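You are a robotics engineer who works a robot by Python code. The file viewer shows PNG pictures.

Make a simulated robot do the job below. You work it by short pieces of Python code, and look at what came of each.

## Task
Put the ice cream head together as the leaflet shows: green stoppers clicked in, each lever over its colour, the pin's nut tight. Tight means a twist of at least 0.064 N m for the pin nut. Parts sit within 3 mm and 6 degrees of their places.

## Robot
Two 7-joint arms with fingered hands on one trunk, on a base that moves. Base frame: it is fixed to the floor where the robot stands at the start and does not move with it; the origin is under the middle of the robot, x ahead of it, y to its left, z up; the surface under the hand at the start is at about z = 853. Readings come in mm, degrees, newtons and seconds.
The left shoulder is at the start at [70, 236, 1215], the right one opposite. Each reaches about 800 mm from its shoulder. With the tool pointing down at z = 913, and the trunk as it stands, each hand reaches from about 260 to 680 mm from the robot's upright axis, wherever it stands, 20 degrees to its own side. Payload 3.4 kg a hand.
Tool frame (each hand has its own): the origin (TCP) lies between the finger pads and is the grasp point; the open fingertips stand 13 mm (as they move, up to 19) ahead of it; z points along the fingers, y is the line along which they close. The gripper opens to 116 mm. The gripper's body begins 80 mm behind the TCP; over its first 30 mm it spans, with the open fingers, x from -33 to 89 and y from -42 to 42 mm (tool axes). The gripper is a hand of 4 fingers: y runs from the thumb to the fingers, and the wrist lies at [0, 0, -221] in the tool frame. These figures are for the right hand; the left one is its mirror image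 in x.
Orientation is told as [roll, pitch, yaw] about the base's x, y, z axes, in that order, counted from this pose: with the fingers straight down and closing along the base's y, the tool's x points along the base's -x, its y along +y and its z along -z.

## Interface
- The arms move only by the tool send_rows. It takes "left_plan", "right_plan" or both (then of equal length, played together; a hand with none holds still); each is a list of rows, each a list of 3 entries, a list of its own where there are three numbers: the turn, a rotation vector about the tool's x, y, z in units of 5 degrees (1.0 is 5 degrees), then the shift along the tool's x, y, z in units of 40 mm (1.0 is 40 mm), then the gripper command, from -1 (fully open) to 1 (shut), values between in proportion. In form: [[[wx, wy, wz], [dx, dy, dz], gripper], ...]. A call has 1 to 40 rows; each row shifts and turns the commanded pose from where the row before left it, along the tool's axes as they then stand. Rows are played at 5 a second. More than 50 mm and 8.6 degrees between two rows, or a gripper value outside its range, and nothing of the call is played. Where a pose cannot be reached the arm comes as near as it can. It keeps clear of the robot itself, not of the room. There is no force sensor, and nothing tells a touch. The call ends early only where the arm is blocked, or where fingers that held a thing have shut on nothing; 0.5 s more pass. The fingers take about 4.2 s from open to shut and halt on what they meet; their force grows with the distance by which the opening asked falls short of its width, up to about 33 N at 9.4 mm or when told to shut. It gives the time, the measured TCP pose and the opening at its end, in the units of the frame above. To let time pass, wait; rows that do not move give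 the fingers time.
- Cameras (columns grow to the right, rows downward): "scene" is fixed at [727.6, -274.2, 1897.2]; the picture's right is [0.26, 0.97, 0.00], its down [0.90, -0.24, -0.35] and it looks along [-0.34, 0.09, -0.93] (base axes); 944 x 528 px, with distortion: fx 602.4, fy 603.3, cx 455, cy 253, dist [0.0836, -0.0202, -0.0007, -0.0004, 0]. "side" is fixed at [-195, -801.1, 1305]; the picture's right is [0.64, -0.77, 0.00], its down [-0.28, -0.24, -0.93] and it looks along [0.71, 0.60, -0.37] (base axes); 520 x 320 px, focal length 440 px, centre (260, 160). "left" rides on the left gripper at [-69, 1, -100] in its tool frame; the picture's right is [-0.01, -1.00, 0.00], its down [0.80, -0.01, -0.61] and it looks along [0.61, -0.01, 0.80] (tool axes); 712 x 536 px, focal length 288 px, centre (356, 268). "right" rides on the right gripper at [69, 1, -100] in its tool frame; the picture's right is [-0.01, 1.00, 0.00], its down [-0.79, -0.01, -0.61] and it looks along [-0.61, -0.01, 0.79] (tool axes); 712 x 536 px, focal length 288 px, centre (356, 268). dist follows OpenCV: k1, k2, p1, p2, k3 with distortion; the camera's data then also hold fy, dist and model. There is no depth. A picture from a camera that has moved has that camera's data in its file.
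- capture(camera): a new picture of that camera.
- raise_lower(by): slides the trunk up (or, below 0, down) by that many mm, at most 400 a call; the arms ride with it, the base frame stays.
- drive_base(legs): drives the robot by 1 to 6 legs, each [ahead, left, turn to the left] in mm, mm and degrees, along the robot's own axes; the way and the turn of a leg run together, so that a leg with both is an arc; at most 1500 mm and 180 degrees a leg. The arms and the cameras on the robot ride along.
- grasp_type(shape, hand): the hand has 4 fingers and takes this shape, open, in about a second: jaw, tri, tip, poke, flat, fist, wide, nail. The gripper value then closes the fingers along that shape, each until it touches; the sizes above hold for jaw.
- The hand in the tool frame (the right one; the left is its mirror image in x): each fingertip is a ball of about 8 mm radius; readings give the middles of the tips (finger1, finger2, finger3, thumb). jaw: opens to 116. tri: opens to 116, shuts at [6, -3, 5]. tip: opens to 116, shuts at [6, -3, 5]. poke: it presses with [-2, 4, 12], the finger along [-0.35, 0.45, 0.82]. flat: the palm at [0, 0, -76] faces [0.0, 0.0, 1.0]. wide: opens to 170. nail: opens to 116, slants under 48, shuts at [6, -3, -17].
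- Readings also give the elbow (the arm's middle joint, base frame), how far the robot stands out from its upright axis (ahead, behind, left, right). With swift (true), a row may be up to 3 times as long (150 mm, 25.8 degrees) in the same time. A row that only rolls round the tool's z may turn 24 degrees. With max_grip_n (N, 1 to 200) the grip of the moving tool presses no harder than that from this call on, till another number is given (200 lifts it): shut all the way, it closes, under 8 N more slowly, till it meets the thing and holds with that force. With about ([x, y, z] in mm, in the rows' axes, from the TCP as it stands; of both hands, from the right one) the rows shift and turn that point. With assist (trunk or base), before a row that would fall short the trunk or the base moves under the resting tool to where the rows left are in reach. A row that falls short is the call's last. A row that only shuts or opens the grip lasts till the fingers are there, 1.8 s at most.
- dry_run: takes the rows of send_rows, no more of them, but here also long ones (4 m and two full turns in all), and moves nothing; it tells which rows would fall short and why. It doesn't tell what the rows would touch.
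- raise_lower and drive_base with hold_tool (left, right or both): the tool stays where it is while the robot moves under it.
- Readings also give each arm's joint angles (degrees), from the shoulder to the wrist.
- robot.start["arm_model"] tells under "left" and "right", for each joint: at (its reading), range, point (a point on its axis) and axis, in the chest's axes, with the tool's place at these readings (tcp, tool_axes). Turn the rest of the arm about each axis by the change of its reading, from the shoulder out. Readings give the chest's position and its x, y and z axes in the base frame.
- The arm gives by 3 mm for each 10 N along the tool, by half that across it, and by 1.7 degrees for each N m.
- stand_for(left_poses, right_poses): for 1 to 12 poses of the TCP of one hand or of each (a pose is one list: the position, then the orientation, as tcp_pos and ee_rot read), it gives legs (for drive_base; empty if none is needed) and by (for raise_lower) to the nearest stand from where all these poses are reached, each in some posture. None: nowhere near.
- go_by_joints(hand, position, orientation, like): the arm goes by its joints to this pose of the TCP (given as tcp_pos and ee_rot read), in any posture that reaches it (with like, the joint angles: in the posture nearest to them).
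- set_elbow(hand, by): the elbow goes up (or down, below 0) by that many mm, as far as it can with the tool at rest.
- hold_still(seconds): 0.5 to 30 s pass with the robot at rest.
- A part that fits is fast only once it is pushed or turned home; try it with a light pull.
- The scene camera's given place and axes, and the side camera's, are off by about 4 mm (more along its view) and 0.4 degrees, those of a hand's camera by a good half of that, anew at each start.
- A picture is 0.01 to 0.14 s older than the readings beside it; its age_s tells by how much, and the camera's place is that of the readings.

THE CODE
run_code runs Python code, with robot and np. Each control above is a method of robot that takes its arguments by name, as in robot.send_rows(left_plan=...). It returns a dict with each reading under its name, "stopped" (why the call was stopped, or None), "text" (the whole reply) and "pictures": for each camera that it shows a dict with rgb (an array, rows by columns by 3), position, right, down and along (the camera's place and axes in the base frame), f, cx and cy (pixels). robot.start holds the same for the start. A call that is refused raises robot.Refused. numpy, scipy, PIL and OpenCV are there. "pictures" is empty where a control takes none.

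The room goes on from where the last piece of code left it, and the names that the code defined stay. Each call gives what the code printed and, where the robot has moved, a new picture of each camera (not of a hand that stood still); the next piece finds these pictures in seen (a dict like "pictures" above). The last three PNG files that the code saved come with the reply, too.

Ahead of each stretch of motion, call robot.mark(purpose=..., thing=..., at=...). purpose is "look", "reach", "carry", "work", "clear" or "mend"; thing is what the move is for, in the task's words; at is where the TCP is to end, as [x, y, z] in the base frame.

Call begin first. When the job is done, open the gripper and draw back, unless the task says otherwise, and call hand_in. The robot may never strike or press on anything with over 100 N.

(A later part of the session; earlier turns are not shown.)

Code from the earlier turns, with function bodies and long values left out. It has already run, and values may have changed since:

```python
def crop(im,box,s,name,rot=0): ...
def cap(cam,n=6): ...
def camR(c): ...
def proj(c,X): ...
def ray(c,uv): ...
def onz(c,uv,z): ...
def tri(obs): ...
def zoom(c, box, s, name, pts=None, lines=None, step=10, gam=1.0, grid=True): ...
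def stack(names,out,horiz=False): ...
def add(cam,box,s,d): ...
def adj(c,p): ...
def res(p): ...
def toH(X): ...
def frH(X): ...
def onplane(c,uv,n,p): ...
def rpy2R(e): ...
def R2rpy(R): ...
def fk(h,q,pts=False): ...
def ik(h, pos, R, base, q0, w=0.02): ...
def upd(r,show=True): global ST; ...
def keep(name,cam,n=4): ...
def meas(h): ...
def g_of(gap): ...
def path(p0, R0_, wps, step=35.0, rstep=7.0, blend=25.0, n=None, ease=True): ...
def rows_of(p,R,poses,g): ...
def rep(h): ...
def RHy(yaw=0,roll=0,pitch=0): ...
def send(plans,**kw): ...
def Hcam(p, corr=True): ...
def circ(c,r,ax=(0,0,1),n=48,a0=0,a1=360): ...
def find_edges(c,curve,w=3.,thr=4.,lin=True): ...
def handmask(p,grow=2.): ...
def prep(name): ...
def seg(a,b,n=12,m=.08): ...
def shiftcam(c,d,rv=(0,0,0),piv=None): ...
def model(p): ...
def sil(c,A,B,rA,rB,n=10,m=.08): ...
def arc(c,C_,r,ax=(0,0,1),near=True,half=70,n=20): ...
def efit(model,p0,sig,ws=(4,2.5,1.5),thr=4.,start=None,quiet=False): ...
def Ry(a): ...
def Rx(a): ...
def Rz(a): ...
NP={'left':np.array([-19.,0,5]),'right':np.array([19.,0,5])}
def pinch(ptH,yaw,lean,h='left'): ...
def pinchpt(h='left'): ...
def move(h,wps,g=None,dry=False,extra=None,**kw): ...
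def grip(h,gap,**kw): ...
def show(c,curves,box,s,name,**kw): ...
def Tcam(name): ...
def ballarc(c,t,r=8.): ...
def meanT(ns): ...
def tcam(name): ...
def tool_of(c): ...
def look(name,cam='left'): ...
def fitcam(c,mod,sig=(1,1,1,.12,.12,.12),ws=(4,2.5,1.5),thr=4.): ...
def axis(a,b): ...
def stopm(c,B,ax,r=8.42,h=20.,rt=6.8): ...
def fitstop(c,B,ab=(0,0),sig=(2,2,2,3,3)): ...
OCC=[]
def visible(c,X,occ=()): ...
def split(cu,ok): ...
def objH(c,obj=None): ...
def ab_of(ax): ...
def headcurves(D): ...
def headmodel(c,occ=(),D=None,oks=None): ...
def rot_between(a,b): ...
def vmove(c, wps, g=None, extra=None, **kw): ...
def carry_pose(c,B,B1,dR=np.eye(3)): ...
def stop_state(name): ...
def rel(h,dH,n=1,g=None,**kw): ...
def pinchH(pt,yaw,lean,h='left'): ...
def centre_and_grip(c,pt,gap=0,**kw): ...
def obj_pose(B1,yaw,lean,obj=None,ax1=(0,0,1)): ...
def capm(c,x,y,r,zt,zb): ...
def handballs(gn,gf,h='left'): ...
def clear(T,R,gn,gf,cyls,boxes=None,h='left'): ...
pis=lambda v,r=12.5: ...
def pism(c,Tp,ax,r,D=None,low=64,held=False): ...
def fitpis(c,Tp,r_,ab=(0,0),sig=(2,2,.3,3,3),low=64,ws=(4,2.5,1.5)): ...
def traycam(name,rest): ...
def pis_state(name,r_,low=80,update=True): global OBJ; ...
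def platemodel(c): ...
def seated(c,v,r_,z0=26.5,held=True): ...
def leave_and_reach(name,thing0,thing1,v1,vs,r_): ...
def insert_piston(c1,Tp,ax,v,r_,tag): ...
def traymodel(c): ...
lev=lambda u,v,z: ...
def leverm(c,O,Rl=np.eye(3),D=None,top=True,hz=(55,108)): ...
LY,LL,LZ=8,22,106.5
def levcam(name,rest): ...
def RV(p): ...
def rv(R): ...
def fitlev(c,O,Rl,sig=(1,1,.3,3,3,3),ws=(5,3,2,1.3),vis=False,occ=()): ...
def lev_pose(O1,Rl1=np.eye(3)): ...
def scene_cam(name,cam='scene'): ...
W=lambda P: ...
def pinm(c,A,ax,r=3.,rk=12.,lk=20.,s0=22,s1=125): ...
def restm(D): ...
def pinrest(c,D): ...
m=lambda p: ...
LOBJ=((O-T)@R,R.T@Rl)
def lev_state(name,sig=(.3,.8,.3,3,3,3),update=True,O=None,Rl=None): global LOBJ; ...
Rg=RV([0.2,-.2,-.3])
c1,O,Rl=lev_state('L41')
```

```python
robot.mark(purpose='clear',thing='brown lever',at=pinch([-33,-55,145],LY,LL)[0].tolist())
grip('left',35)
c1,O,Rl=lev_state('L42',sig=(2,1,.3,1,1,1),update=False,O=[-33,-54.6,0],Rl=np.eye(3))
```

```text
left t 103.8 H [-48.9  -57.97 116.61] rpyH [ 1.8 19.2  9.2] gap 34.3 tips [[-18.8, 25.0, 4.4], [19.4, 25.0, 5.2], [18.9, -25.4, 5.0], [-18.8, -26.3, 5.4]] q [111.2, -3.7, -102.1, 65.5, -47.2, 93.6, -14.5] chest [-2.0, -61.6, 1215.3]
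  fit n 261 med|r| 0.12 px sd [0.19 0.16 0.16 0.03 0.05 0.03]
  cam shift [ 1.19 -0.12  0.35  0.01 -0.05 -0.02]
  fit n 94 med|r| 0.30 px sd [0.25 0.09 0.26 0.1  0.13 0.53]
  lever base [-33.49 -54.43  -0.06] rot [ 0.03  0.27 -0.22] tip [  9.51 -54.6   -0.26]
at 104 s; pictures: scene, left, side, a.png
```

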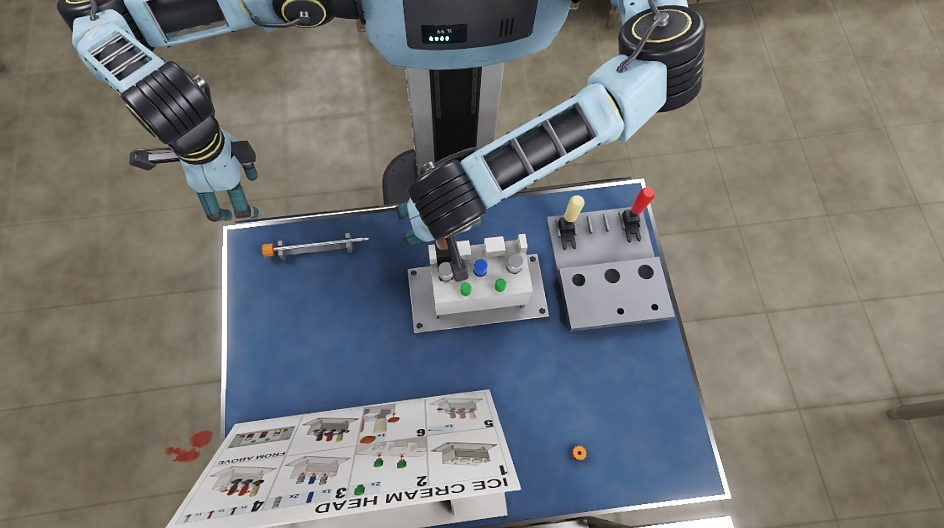

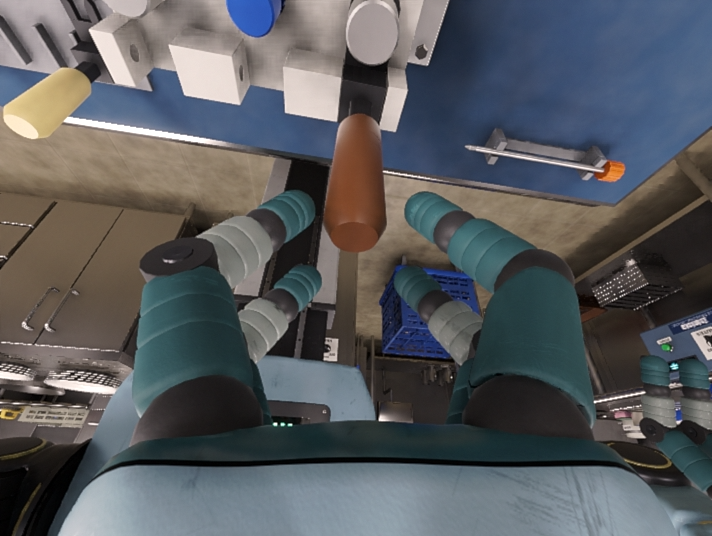

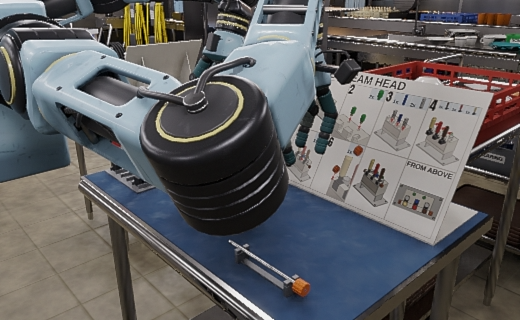

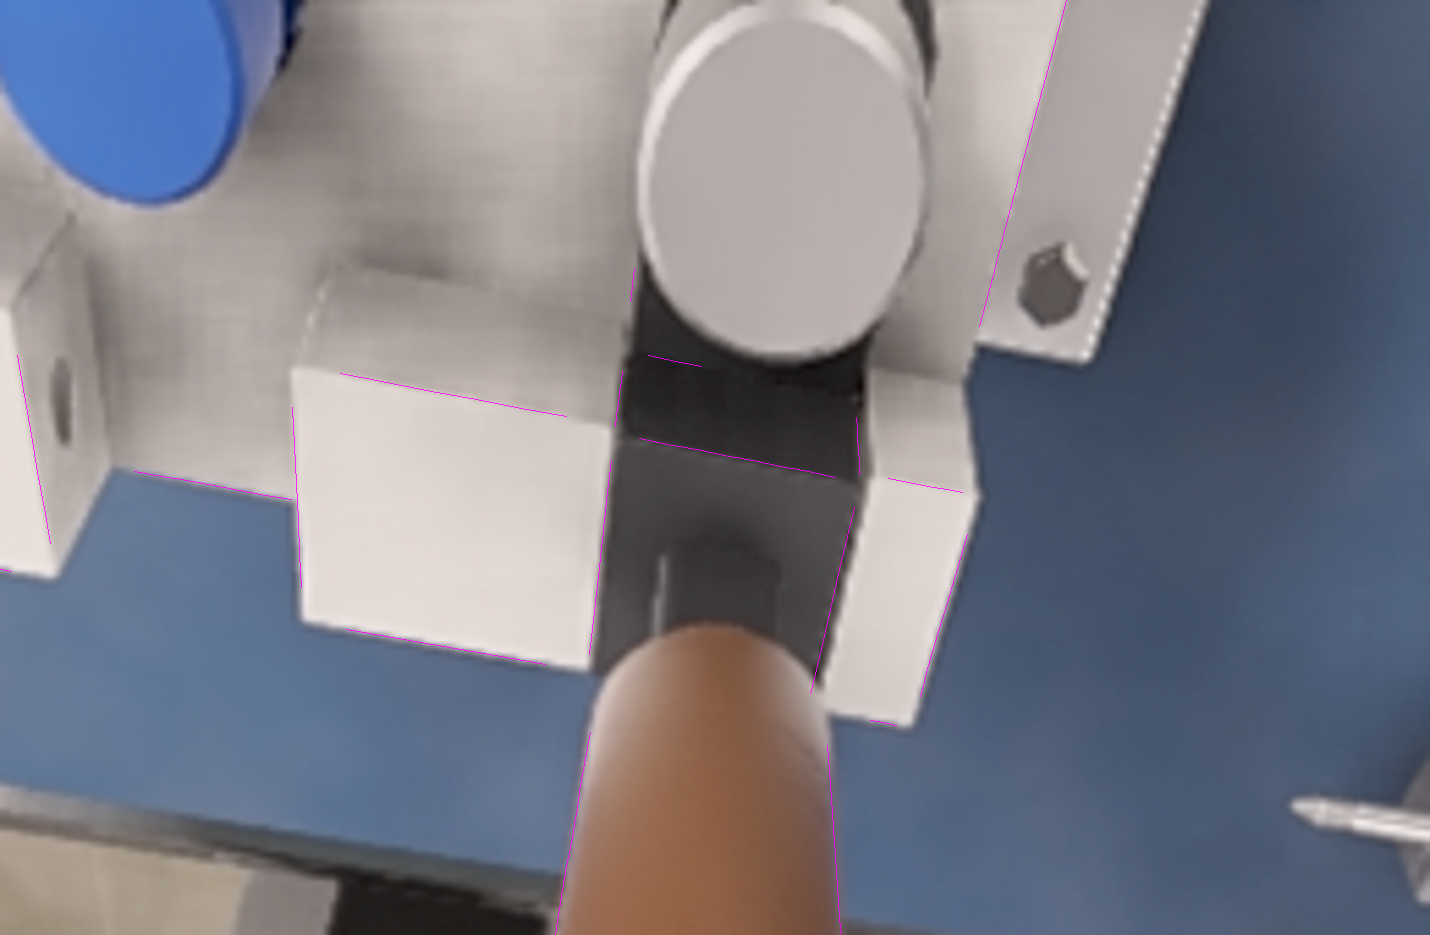

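```python
OCC+= [([-33,-55,40],[-33,-55,120],12.5)]
LY,LL=10,16
def fetch_lever(c1,v,thing,rest,tag):
    global LOBJ
    robot.mark(purpose='reach',thing=thing,at=pinch([-103,v,LZ-121.2],LY,LL)[0].tolist())
    T,R=tool_of(c1); v0=(T+R@NP['left'])[1]
    vmove(c1,[(T+[0,0,36],R),pinchH([-45,v0+65,142],LY,LL),pinchH([-100,v-15,50],LY,LL),pinchH([-103,v,22],LY,LL),pinchH([-103,v,LZ-121.2],LY,LL)],step=32,blend=14)
    c1=levcam(tag+'a',rest+[v]); T,R=tool_of(c1); e=T+R@NP['left']-[-103,v-.3,LZ-121.2]; print('pinch err',e)
    assert np.linalg.norm(e)<5
    if np.hypot(*e[:2])>.8: centre_and_grip(c1,[-103,v-.3,LZ-121.2])
    else: grip('left',0)
    c1=levcam(tag+'b',rest); O,Rl,cu=fitlev(c1,[-103.05,v,-121.2],np.eye(3),sig=(2,2,.4,3,3,3))
    T,R=tool_of(c1); LOBJ=((O-T)@R,R.T@Rl)
    show(c1,cu,(270,0,450,270),4,'a.png',gam=.6)
    return c1,O,Rl
c1,O,Rl=fetch_lever(c1,300.05,'red lever',[180.05],'L43')
assert np.abs(rv(Rl)).max()<3
robot.mark(purpose='carry',thing='red lever',at=frH(lev_pose([-33,0,0])[0]).tolist())
T,R=tool_of(c1)
r=vmove(c1,[(T+[0,0,25],R),lev_pose([-104,262,26]),lev_pose([-104,140,24]),lev_pose([-102,8,6]),lev_pose([-95,0.5,3.5])],step=32,blend=22)
c1,O,Rl=lev_state('L44')
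```

```text
left t 109.2 H [-119.67  295.8    -6.19] rpyH [-0.2 16.1  9.8] gap 34.2 tips [[-18.8, 25.0, 4.4], [19.4, 25.0, 5.2], [18.9, -25.4, 5.0], [-18.8, -26.3, 5.4]] q [112.9, 72.7, -120.7, 124.3, -75.5, 87.1, -31.8] chest [-2.4, -60.6, 1214.3]
  fit n 307 med|r| 0.26 px sd [0.17 0.14 0.11 0.04 0.05 0.04]
  cam shift [ 1.19 -0.55 -0.85 -0.12 -0.02  0.12]
pinch err [-0.04 -1.   -2.43]
left t 111.3 H [-119.37  297.35   -4.89] rpyH [-0.1 16.1  9.8] gap 13.1 tips [[-18.2, 17.9, 4.1], [19.1, 5.5, 2.8], [18.6, -5.0, 2.6], [-19.0, -15.0, 2.5]] q [113.1, 72.8, -120.5, 124.3, -75.3, 87.5, -31.8] chest [-2.5, -60.3, 1214.3]
  fit n 175 med|r| 0.23 px sd [0.29 0.34 0.18 0.08 0.06 0.08]
  cam shift [-0.08 -0.3   1.75  0.01 -0.06  0.03]
  fit n 143 med|r| 0.33 px sd [0.27 0.1  0.29 0.1  0.13 0.28]
  lever base [-102.69  298.61 -120.85] rot [-0.84 -0.42  0.21] tip [ -59.69  298.77 -120.54]
left t 115.5 H [-110.41   -2.4   121.41] rpyH [ 0.7 16.6 10. ] gap 13.6 tips [[-18.2, 17.9, 4.1], [19.1, 5.5, 2.8], [18.6, -5.0, 2.6], [-19.0, -15.0, 2.5]] q [117.8, 13.5, -101.7, 96.6, -47.0, 84.0, -3.1] chest [-1.2, -61.2, 1215.6]
  fit n 161 med|r| 0.20 px sd [0.22 0.33 0.65 0.06 0.07 0.03]
  cam shift [ 1.05 -0.06  0.31 -0.02 -0.05  0.04]
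  pred [-94.75   0.18   4.41] [-0.15  0.15  0.14]
  fit n 140 med|r| 0.30 px sd [0.2  0.1  0.2  0.09 0.11 0.28]
  lever base [-94.12  -2.13   4.39] rot [-1.48 -0.16  0.87] tip [-51.13  -1.47   4.5 ]
at 115 s; pictures: scene, left, side, a.png
```

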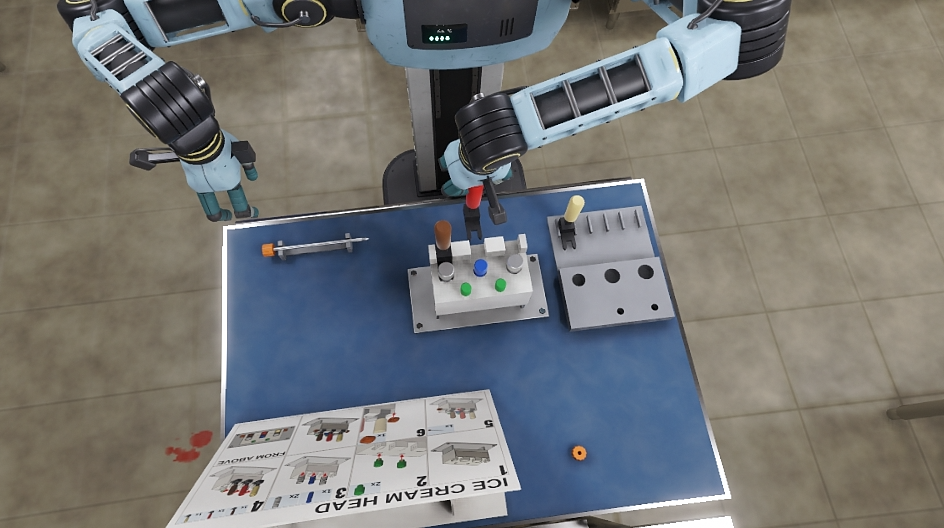

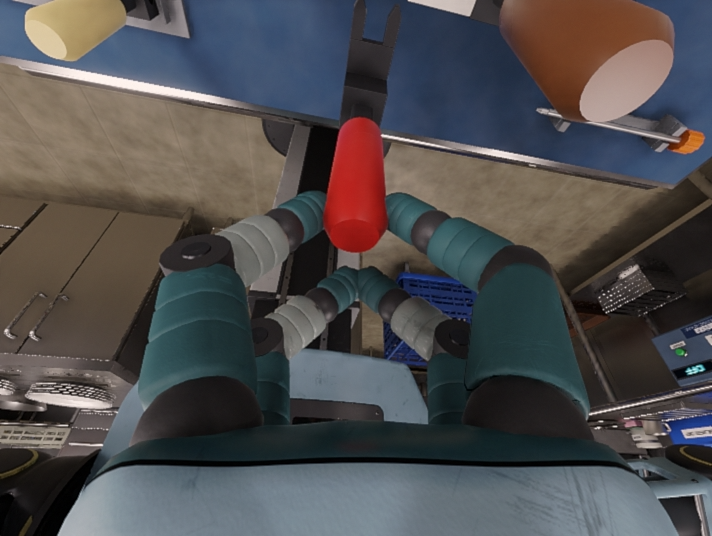

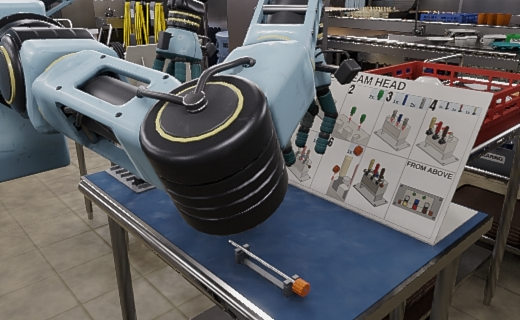

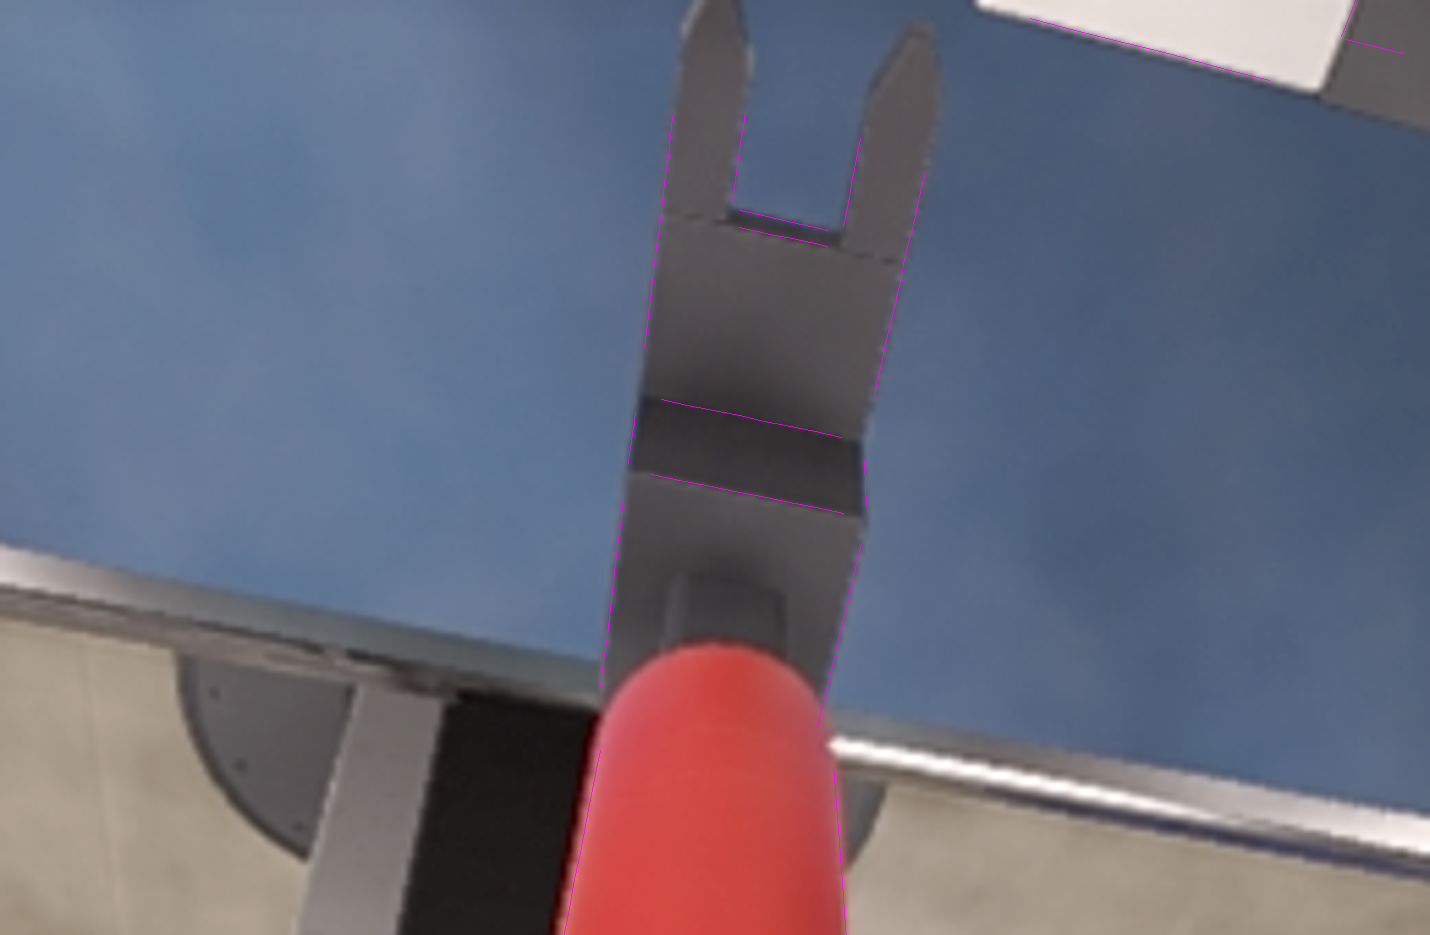

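```python
r=vmove(c1,[lev_pose([-93,-.3,3.8],RV([-.2,-.3,.2])),lev_pose([-65,-.3,2.2],RV([-.2,-.3,.2]))],step=8,rstep=1.5,blend=1)
c1,O,Rl=lev_state('L45')
```

```text
left t 117.4 H [-81.7   -4.93 118.91] rpyH [ 1.8 16.   9.8] gap 13.5 tips [[-18.2, 17.9, 4.1], [19.1, 5.5, 2.8], [18.6, -5.0, 2.6], [-19.0, -15.0, 2.5]] q [116.1, 10.4, -102.6, 88.8, -48.4, 87.4, -7.4] chest [-1.2, -61.3, 1215.6]
  fit n 202 med|r| 0.22 px sd [0.19 0.17 0.25 0.03 0.06 0.03]
  cam shift [ 0.58  0.33  0.52  0.04 -0.02 -0.03]
  pred [-64.03  -1.68   2.44] [-0.21 -0.38  0.32]
  fit n 124 med|r| 0.29 px sd [0.19 0.09 0.2  0.09 0.1  0.27]
  lever base [-64.06  -0.75   2.39] rot [ 0.3  -0.34  0.99] tip [-21.07  -0.     2.65]
at 117 s; pictures: scene, left, side, a.png
```

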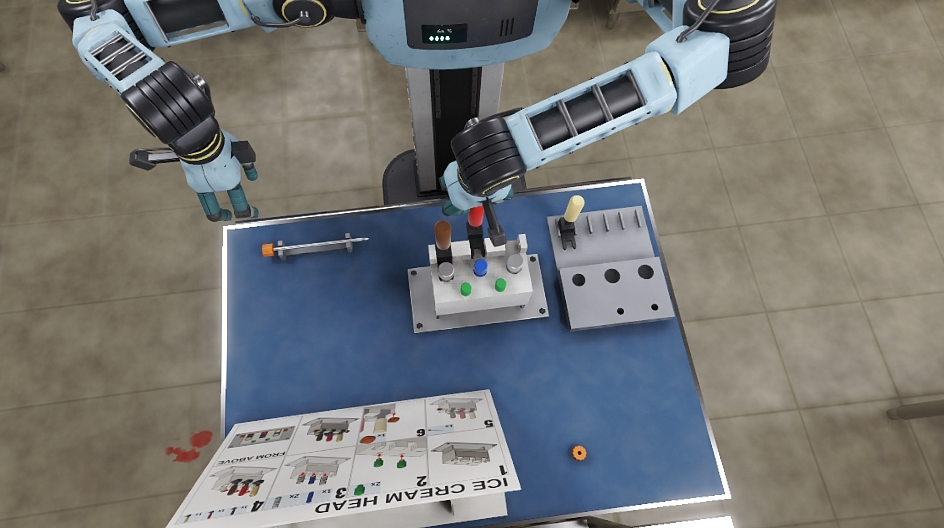

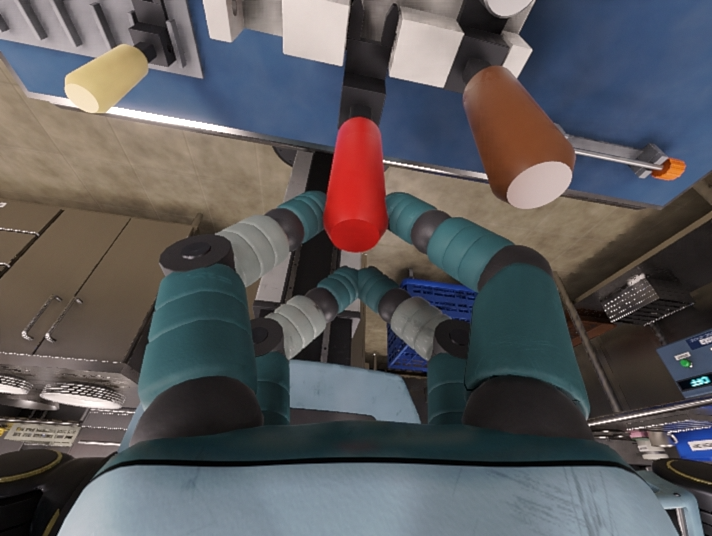

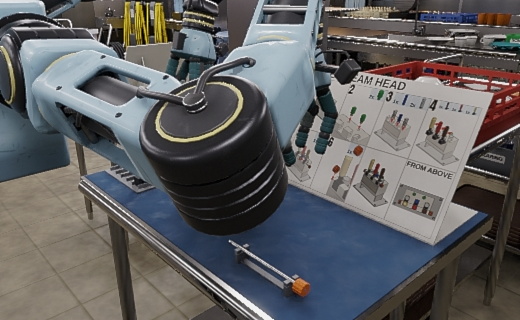

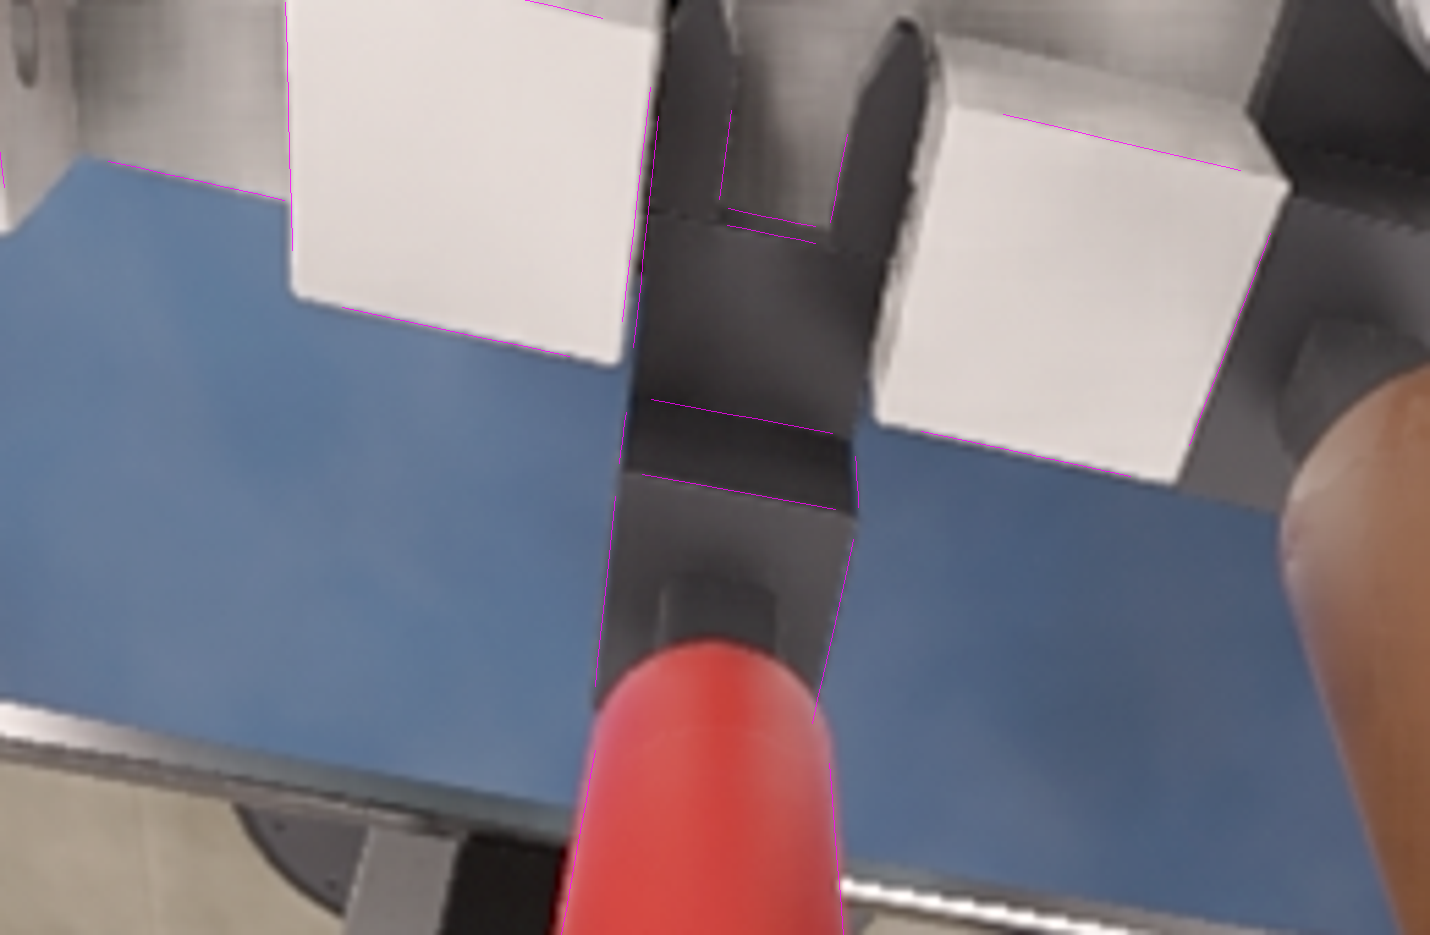

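```python
tc=tcam('L45')
b=handballs(25,0); sel=[x for x in b if x[1]<0 and x[2]>-45 and x[3]<13]
show(tc,[circ(x[:3],x[3],x[:3]-tc['position']) for x in sel[::2]],(340,170,600,400),5,'a.png',gam=.6)
for u in(-60,-55,-50,-45,-40,-36,-33):
    T,R=lev_pose([u,.5,.9],RV([.3,-.3,.5])); print(u,clear(T,R,25,0,lev(-33,-54.5,0)),clear(T,R,33,33,lev(-33,-54.5,0)))
```

```text
-60 3.5 2.5
-55 1.4 -0.0
-50 0.1 -1.5
-45 -0.5 -2.0
-40 -0.1 -1.6
-36 1.1 -0.5
-33 2.3 0.9
at 117 s; pictures: a.png
```

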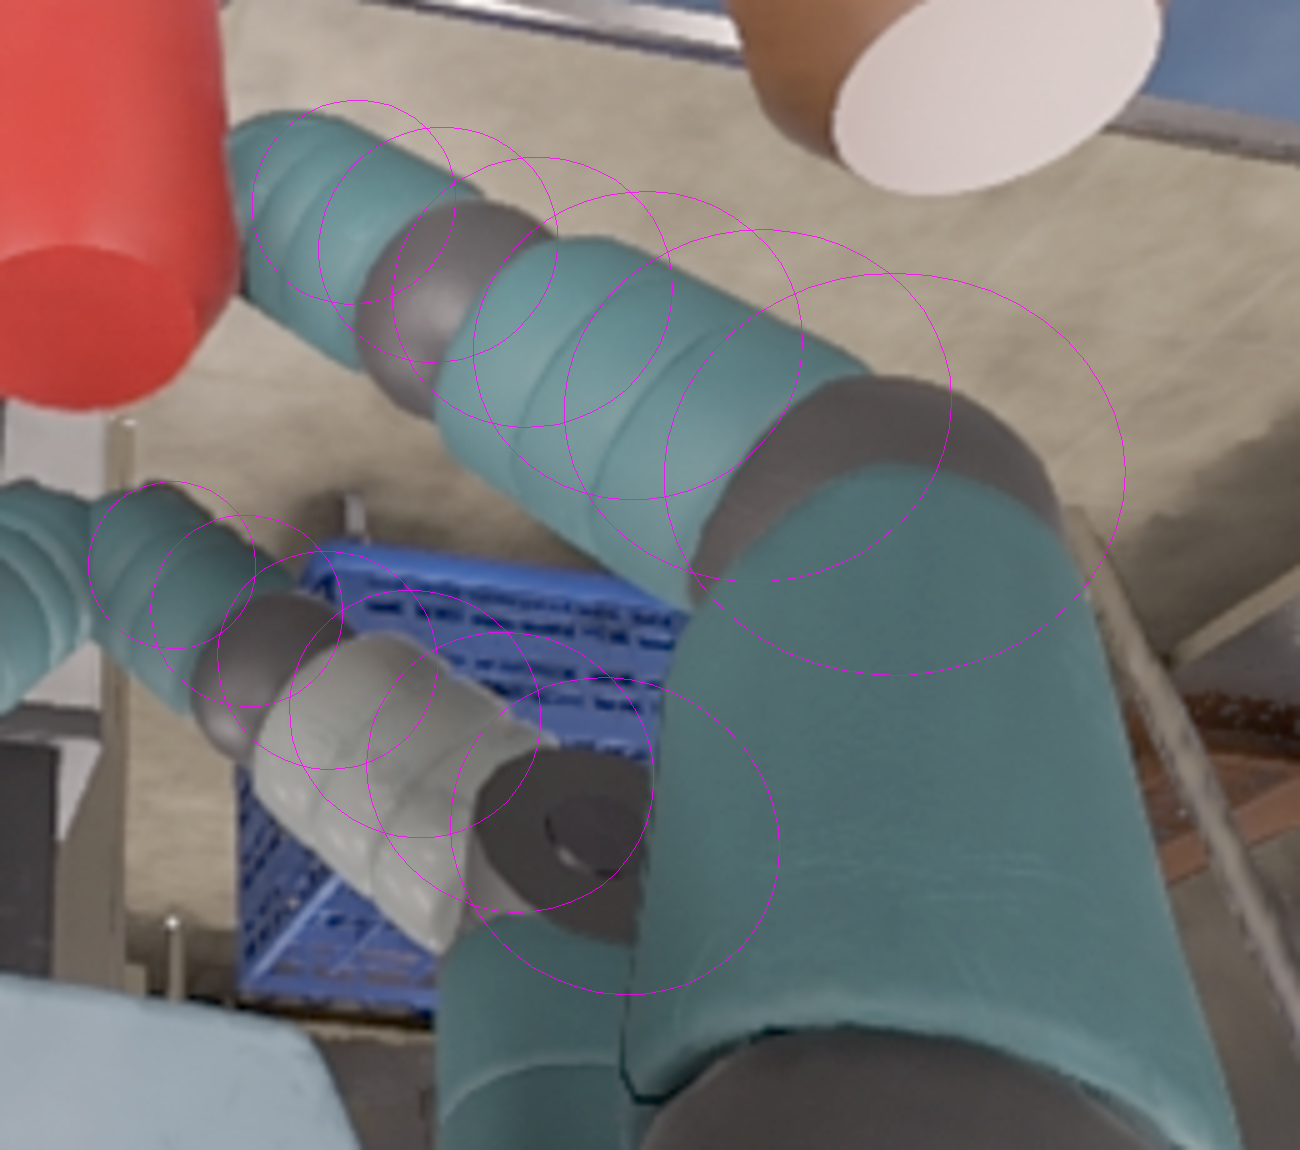

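```python
robot.mark(purpose='work',thing='red lever',at=frH(lev_pose([-33,0,0])[0]).tolist())
Rg=RV([0.35,-.3,.6])
r=vmove(c1,[lev_pose([-61,.45,1.1],Rg),lev_pose([-34,.45,0.9],Rg)],step=7,blend=1)
c1,O,Rl=lev_state('L46'); _=fitlev(c1,[-33.4,-54.5,0],np.eye(3),sig=(2,1,.3,1,1,1),vis=False)
```

```text
left t 120.0 H [-51.12  -1.95 116.71] rpyH [ 2.  16.1  9.4] gap 13.6 tips [[-18.2, 17.9, 4.1], [19.1, 5.5, 2.8], [18.6, -5.0, 2.6], [-17.7, -14.4, 3.0]] q [115.2, 8.3, -104.3, 81.1, -48.4, 89.8, -13.1] chest [-1.6, -62.1, 1214.5]
  fit n 251 med|r| 0.14 px sd [0.2  0.13 0.18 0.03 0.05 0.02]
  cam shift [ 0.41  0.2   0.28 -0.07 -0.04 -0.02]
  pred [-33.96   1.63   1.09] [ 0.36 -0.31  0.5 ]
  fit n 93 med|r| 0.31 px sd [0.22 0.1  0.2  0.1  0.13 0.35]
  lever base [-36.07  -0.22   1.41] rot [-0.62  0.74 -1.1 ] tip [ 6.92 -1.04  0.87]
  fit n 83 med|r| 0.45 px sd [0.42 0.43 0.29 0.33 0.28 0.37]
  lever base [-33.51 -54.13   0.03] rot [ 0.28  0.21 -0.94] tip [  9.49 -54.83  -0.13]
at 120 s; pictures: scene, left, side, a.png
```

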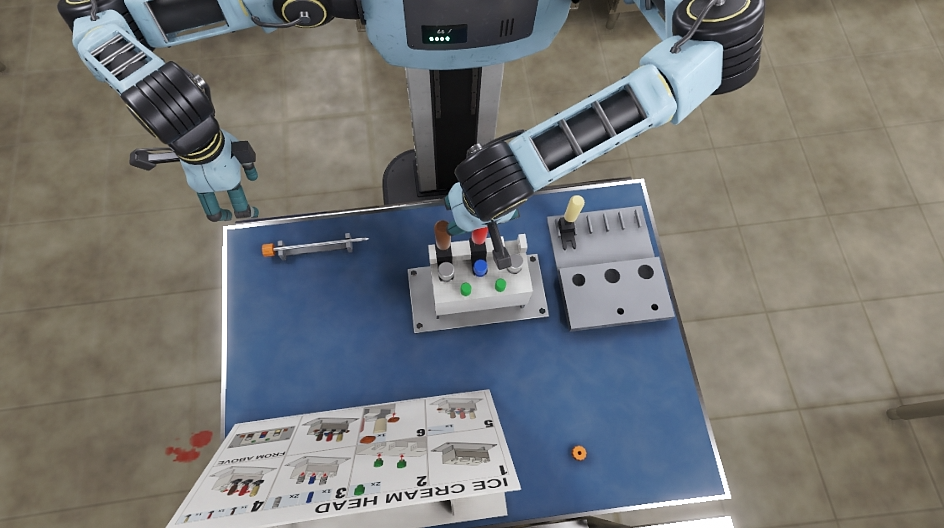

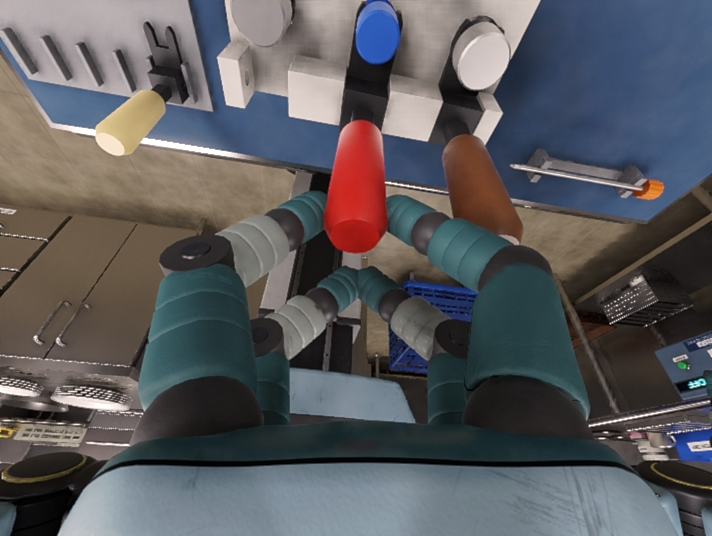

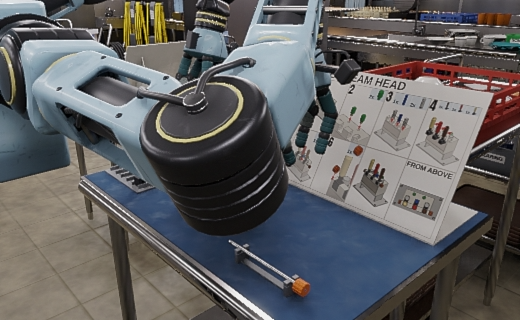

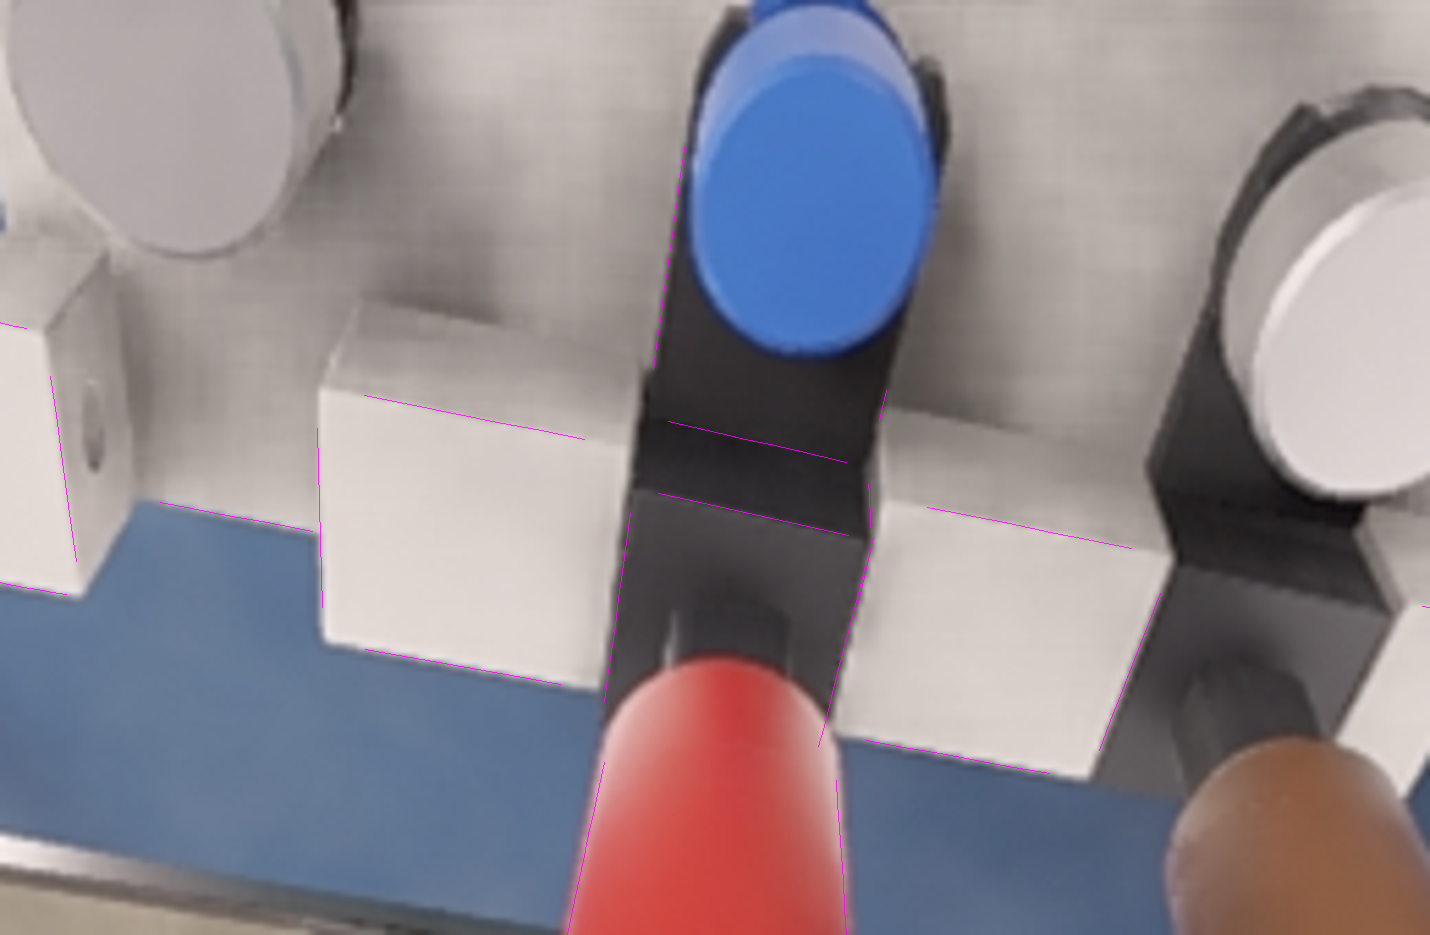

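```python
r=vmove(c1,[lev_pose([-32.4,-.5,0.7],RV([-.4,-.25,-.8]))],n=2)
c1,O,Rl=lev_state('L47')
if abs(O[0]+33)<.8:
    robot.mark(purpose='clear',thing='red lever',at=pinch([-33,0,145],LY,LL)[0].tolist())
    grip('left',33)
    c1,O,Rl=lev_state('L48',sig=(2,1,.3,1,1,1),update=False,O=[-33,0,0],Rl=np.eye(3)); _=fitlev(c1,[-33.4,-54.5,0],np.eye(3),sig=(2,1,.3,1,1,1),vis=False)
```

```text
left t 120.6 H [-48.49  -3.51 116.61] rpyH [ 2.1 15.1  9.9] gap 13.6 tips [[-18.2, 17.9, 4.1], [19.1, 5.5, 2.8], [18.6, -5.0, 2.6], [-17.7, -14.4, 3.0]] q [115.6, 8.1, -104.6, 81.4, -49.0, 89.3, -12.4] chest [-1.7, -62.1, 1214.6]
  fit n 249 med|r| 0.11 px sd [0.2  0.14 0.18 0.03 0.05 0.02]
  cam shift [-0.35 -0.1  -0.   -0.14  0.05 -0.09]
  pred [-32.75   0.25   0.8 ] [-0.31 -0.13 -0.71]
  fit n 95 med|r| 0.39 px sd [0.19 0.09 0.21 0.1  0.11 0.45]
  lever base [-34.76   0.19   0.99] rot [-0.39  0.91 -2.03] tip [ 8.21 -1.34  0.32]
at 121 s; pictures: scene, side, a.png
```

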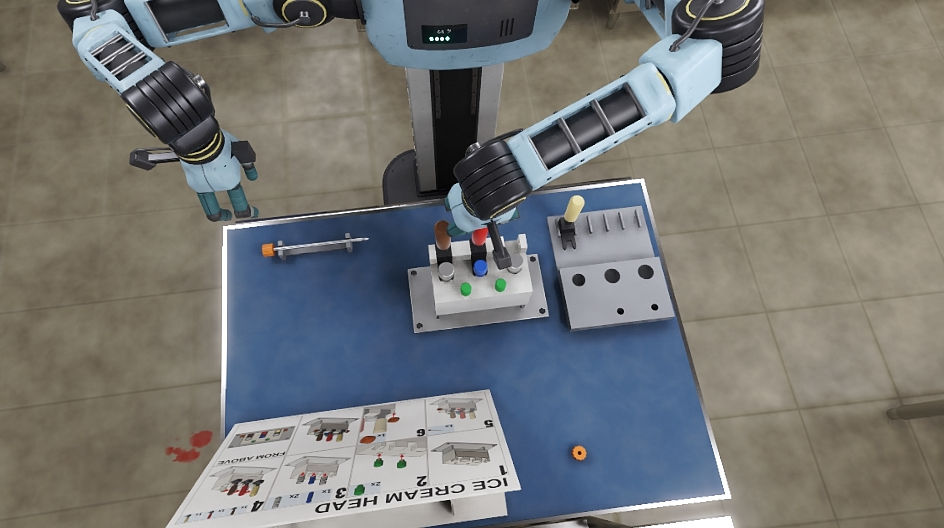

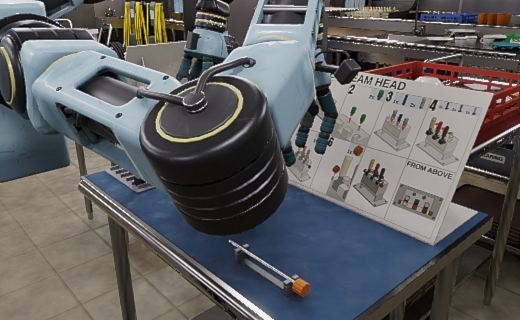

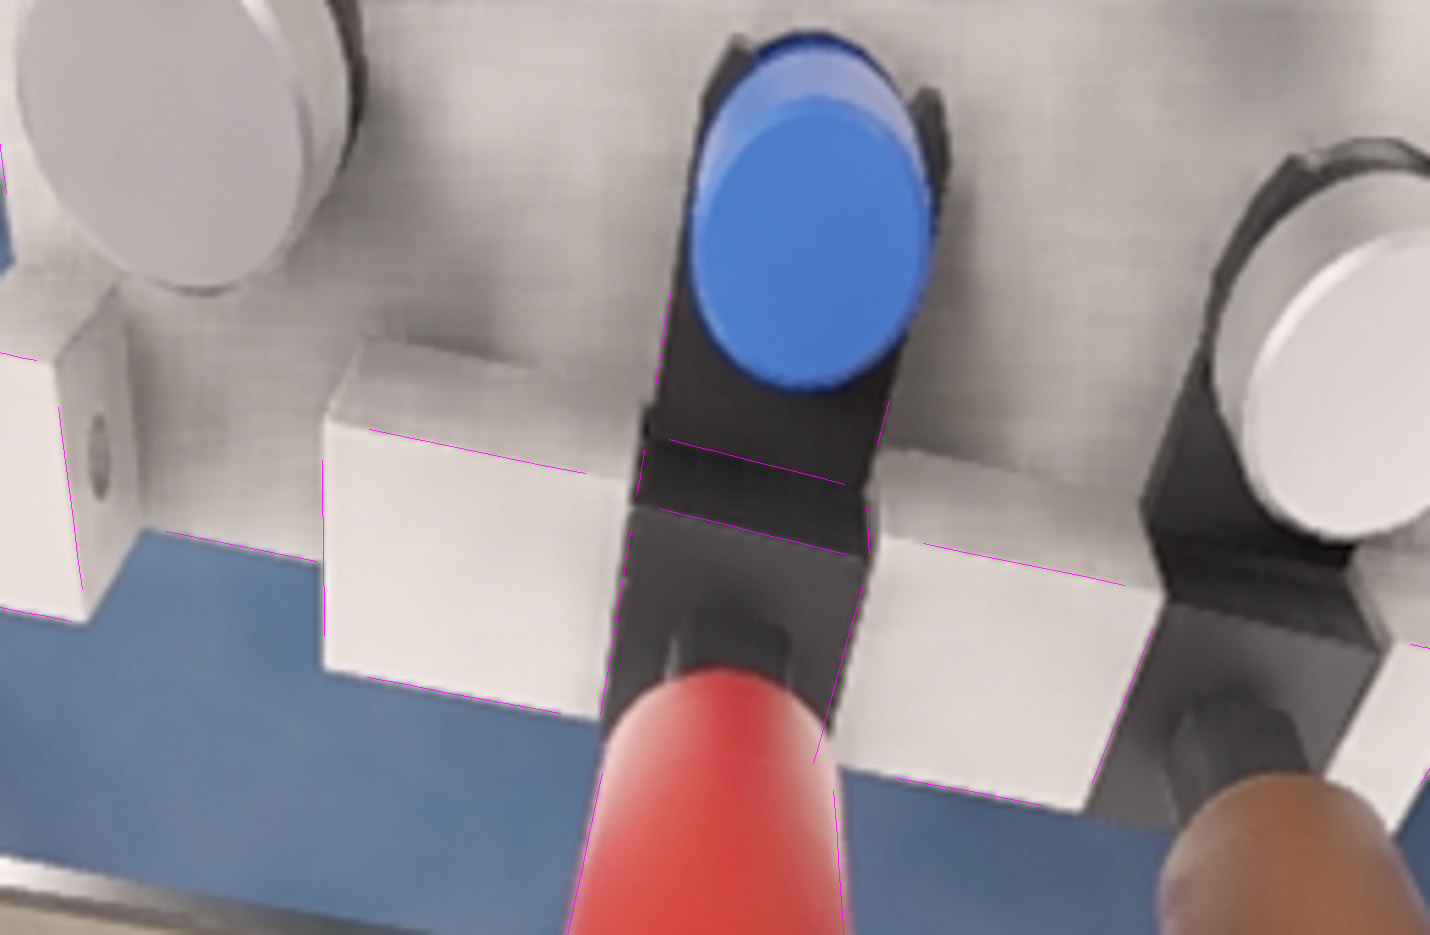

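```python
r=vmove(c1,[lev_pose([-32.3,-.2,0.8],RV([-.3,-.35,.2]))],n=2)
c1,O,Rl=lev_state('L47b')
if abs(O[0]+33)<.8:
    robot.mark(purpose='clear',thing='red lever',at=pinch([-33,0,145],LY,LL)[0].tolist())
    grip('left',33)
    c1,O,Rl=lev_state('L48',sig=(2,1,.3,1,1,1),update=False,O=[-33,0,0],Rl=np.eye(3)); _=fitlev(c1,[-33.4,-54.5,0],np.eye(3),sig=(2,1,.3,1,1,1),vis=False)
```

```text
left t 121.4 H [-49.29  -3.52 115.91] rpyH [ 2.  13.9 11.6] gap 13.6 tips [[-18.2, 17.9, 4.1], [19.1, 5.5, 2.8], [18.6, -5.0, 2.6], [-17.7, -14.4, 3.0]] q [116.2, 8.6, -104.8, 82.8, -49.4, 87.8, -10.0] chest [-1.8, -61.9, 1214.6]
  fit n 248 med|r| 0.12 px sd [0.2  0.14 0.19 0.03 0.05 0.02]
  cam shift [-0.31 -0.24 -1.34 -0.02 -0.08 -0.02]
  pred [-32.94  -0.14   0.57] [-0.31 -0.28 -0.01]
  fit n 95 med|r| 0.37 px sd [0.19 0.09 0.22 0.1  0.11 0.44]
  lever base [-33.66   0.32   0.65] rot [-0.07  0.12 -1.15] tip [ 9.33 -0.55  0.56]
left t 122.8 H [-49.38  -3.63 116.41] rpyH [ 2.  13.8 11.6] gap 32.7 tips [[-19.4, 23.9, 5.0], [19.1, 24.7, 3.9], [18.9, -24.0, 4.4], [-19.0, -24.3, 5.0]] q [116.3, 8.6, -104.8, 82.8, -49.4, 87.9, -10.0] chest [-1.7, -62.0, 1214.6]
  fit n 248 med|r| 0.14 px sd [0.2  0.14 0.18 0.03 0.06 0.02]
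  cam shift [ 0.02 -0.28  1.07  0.01 -0.04 -0.08]
  fit n 103 med|r| 0.26 px sd [0.21 0.07 0.26 0.09 0.11 0.38]
  lever base [-33.79   0.39   0.01] rot [ 0.03  0.22 -0.75] tip [ 9.2  -0.17 -0.15]
  fit n 79 med|r| 0.39 px sd [0.51 0.6  0.3  0.45 0.37 0.35]
  lever base [-33.73 -54.13   0.01] rot [ 0.09  0.38 -1.08] tip [  9.26 -54.95  -0.27]
at 123 s; pictures: scene, left, side, a.png
```

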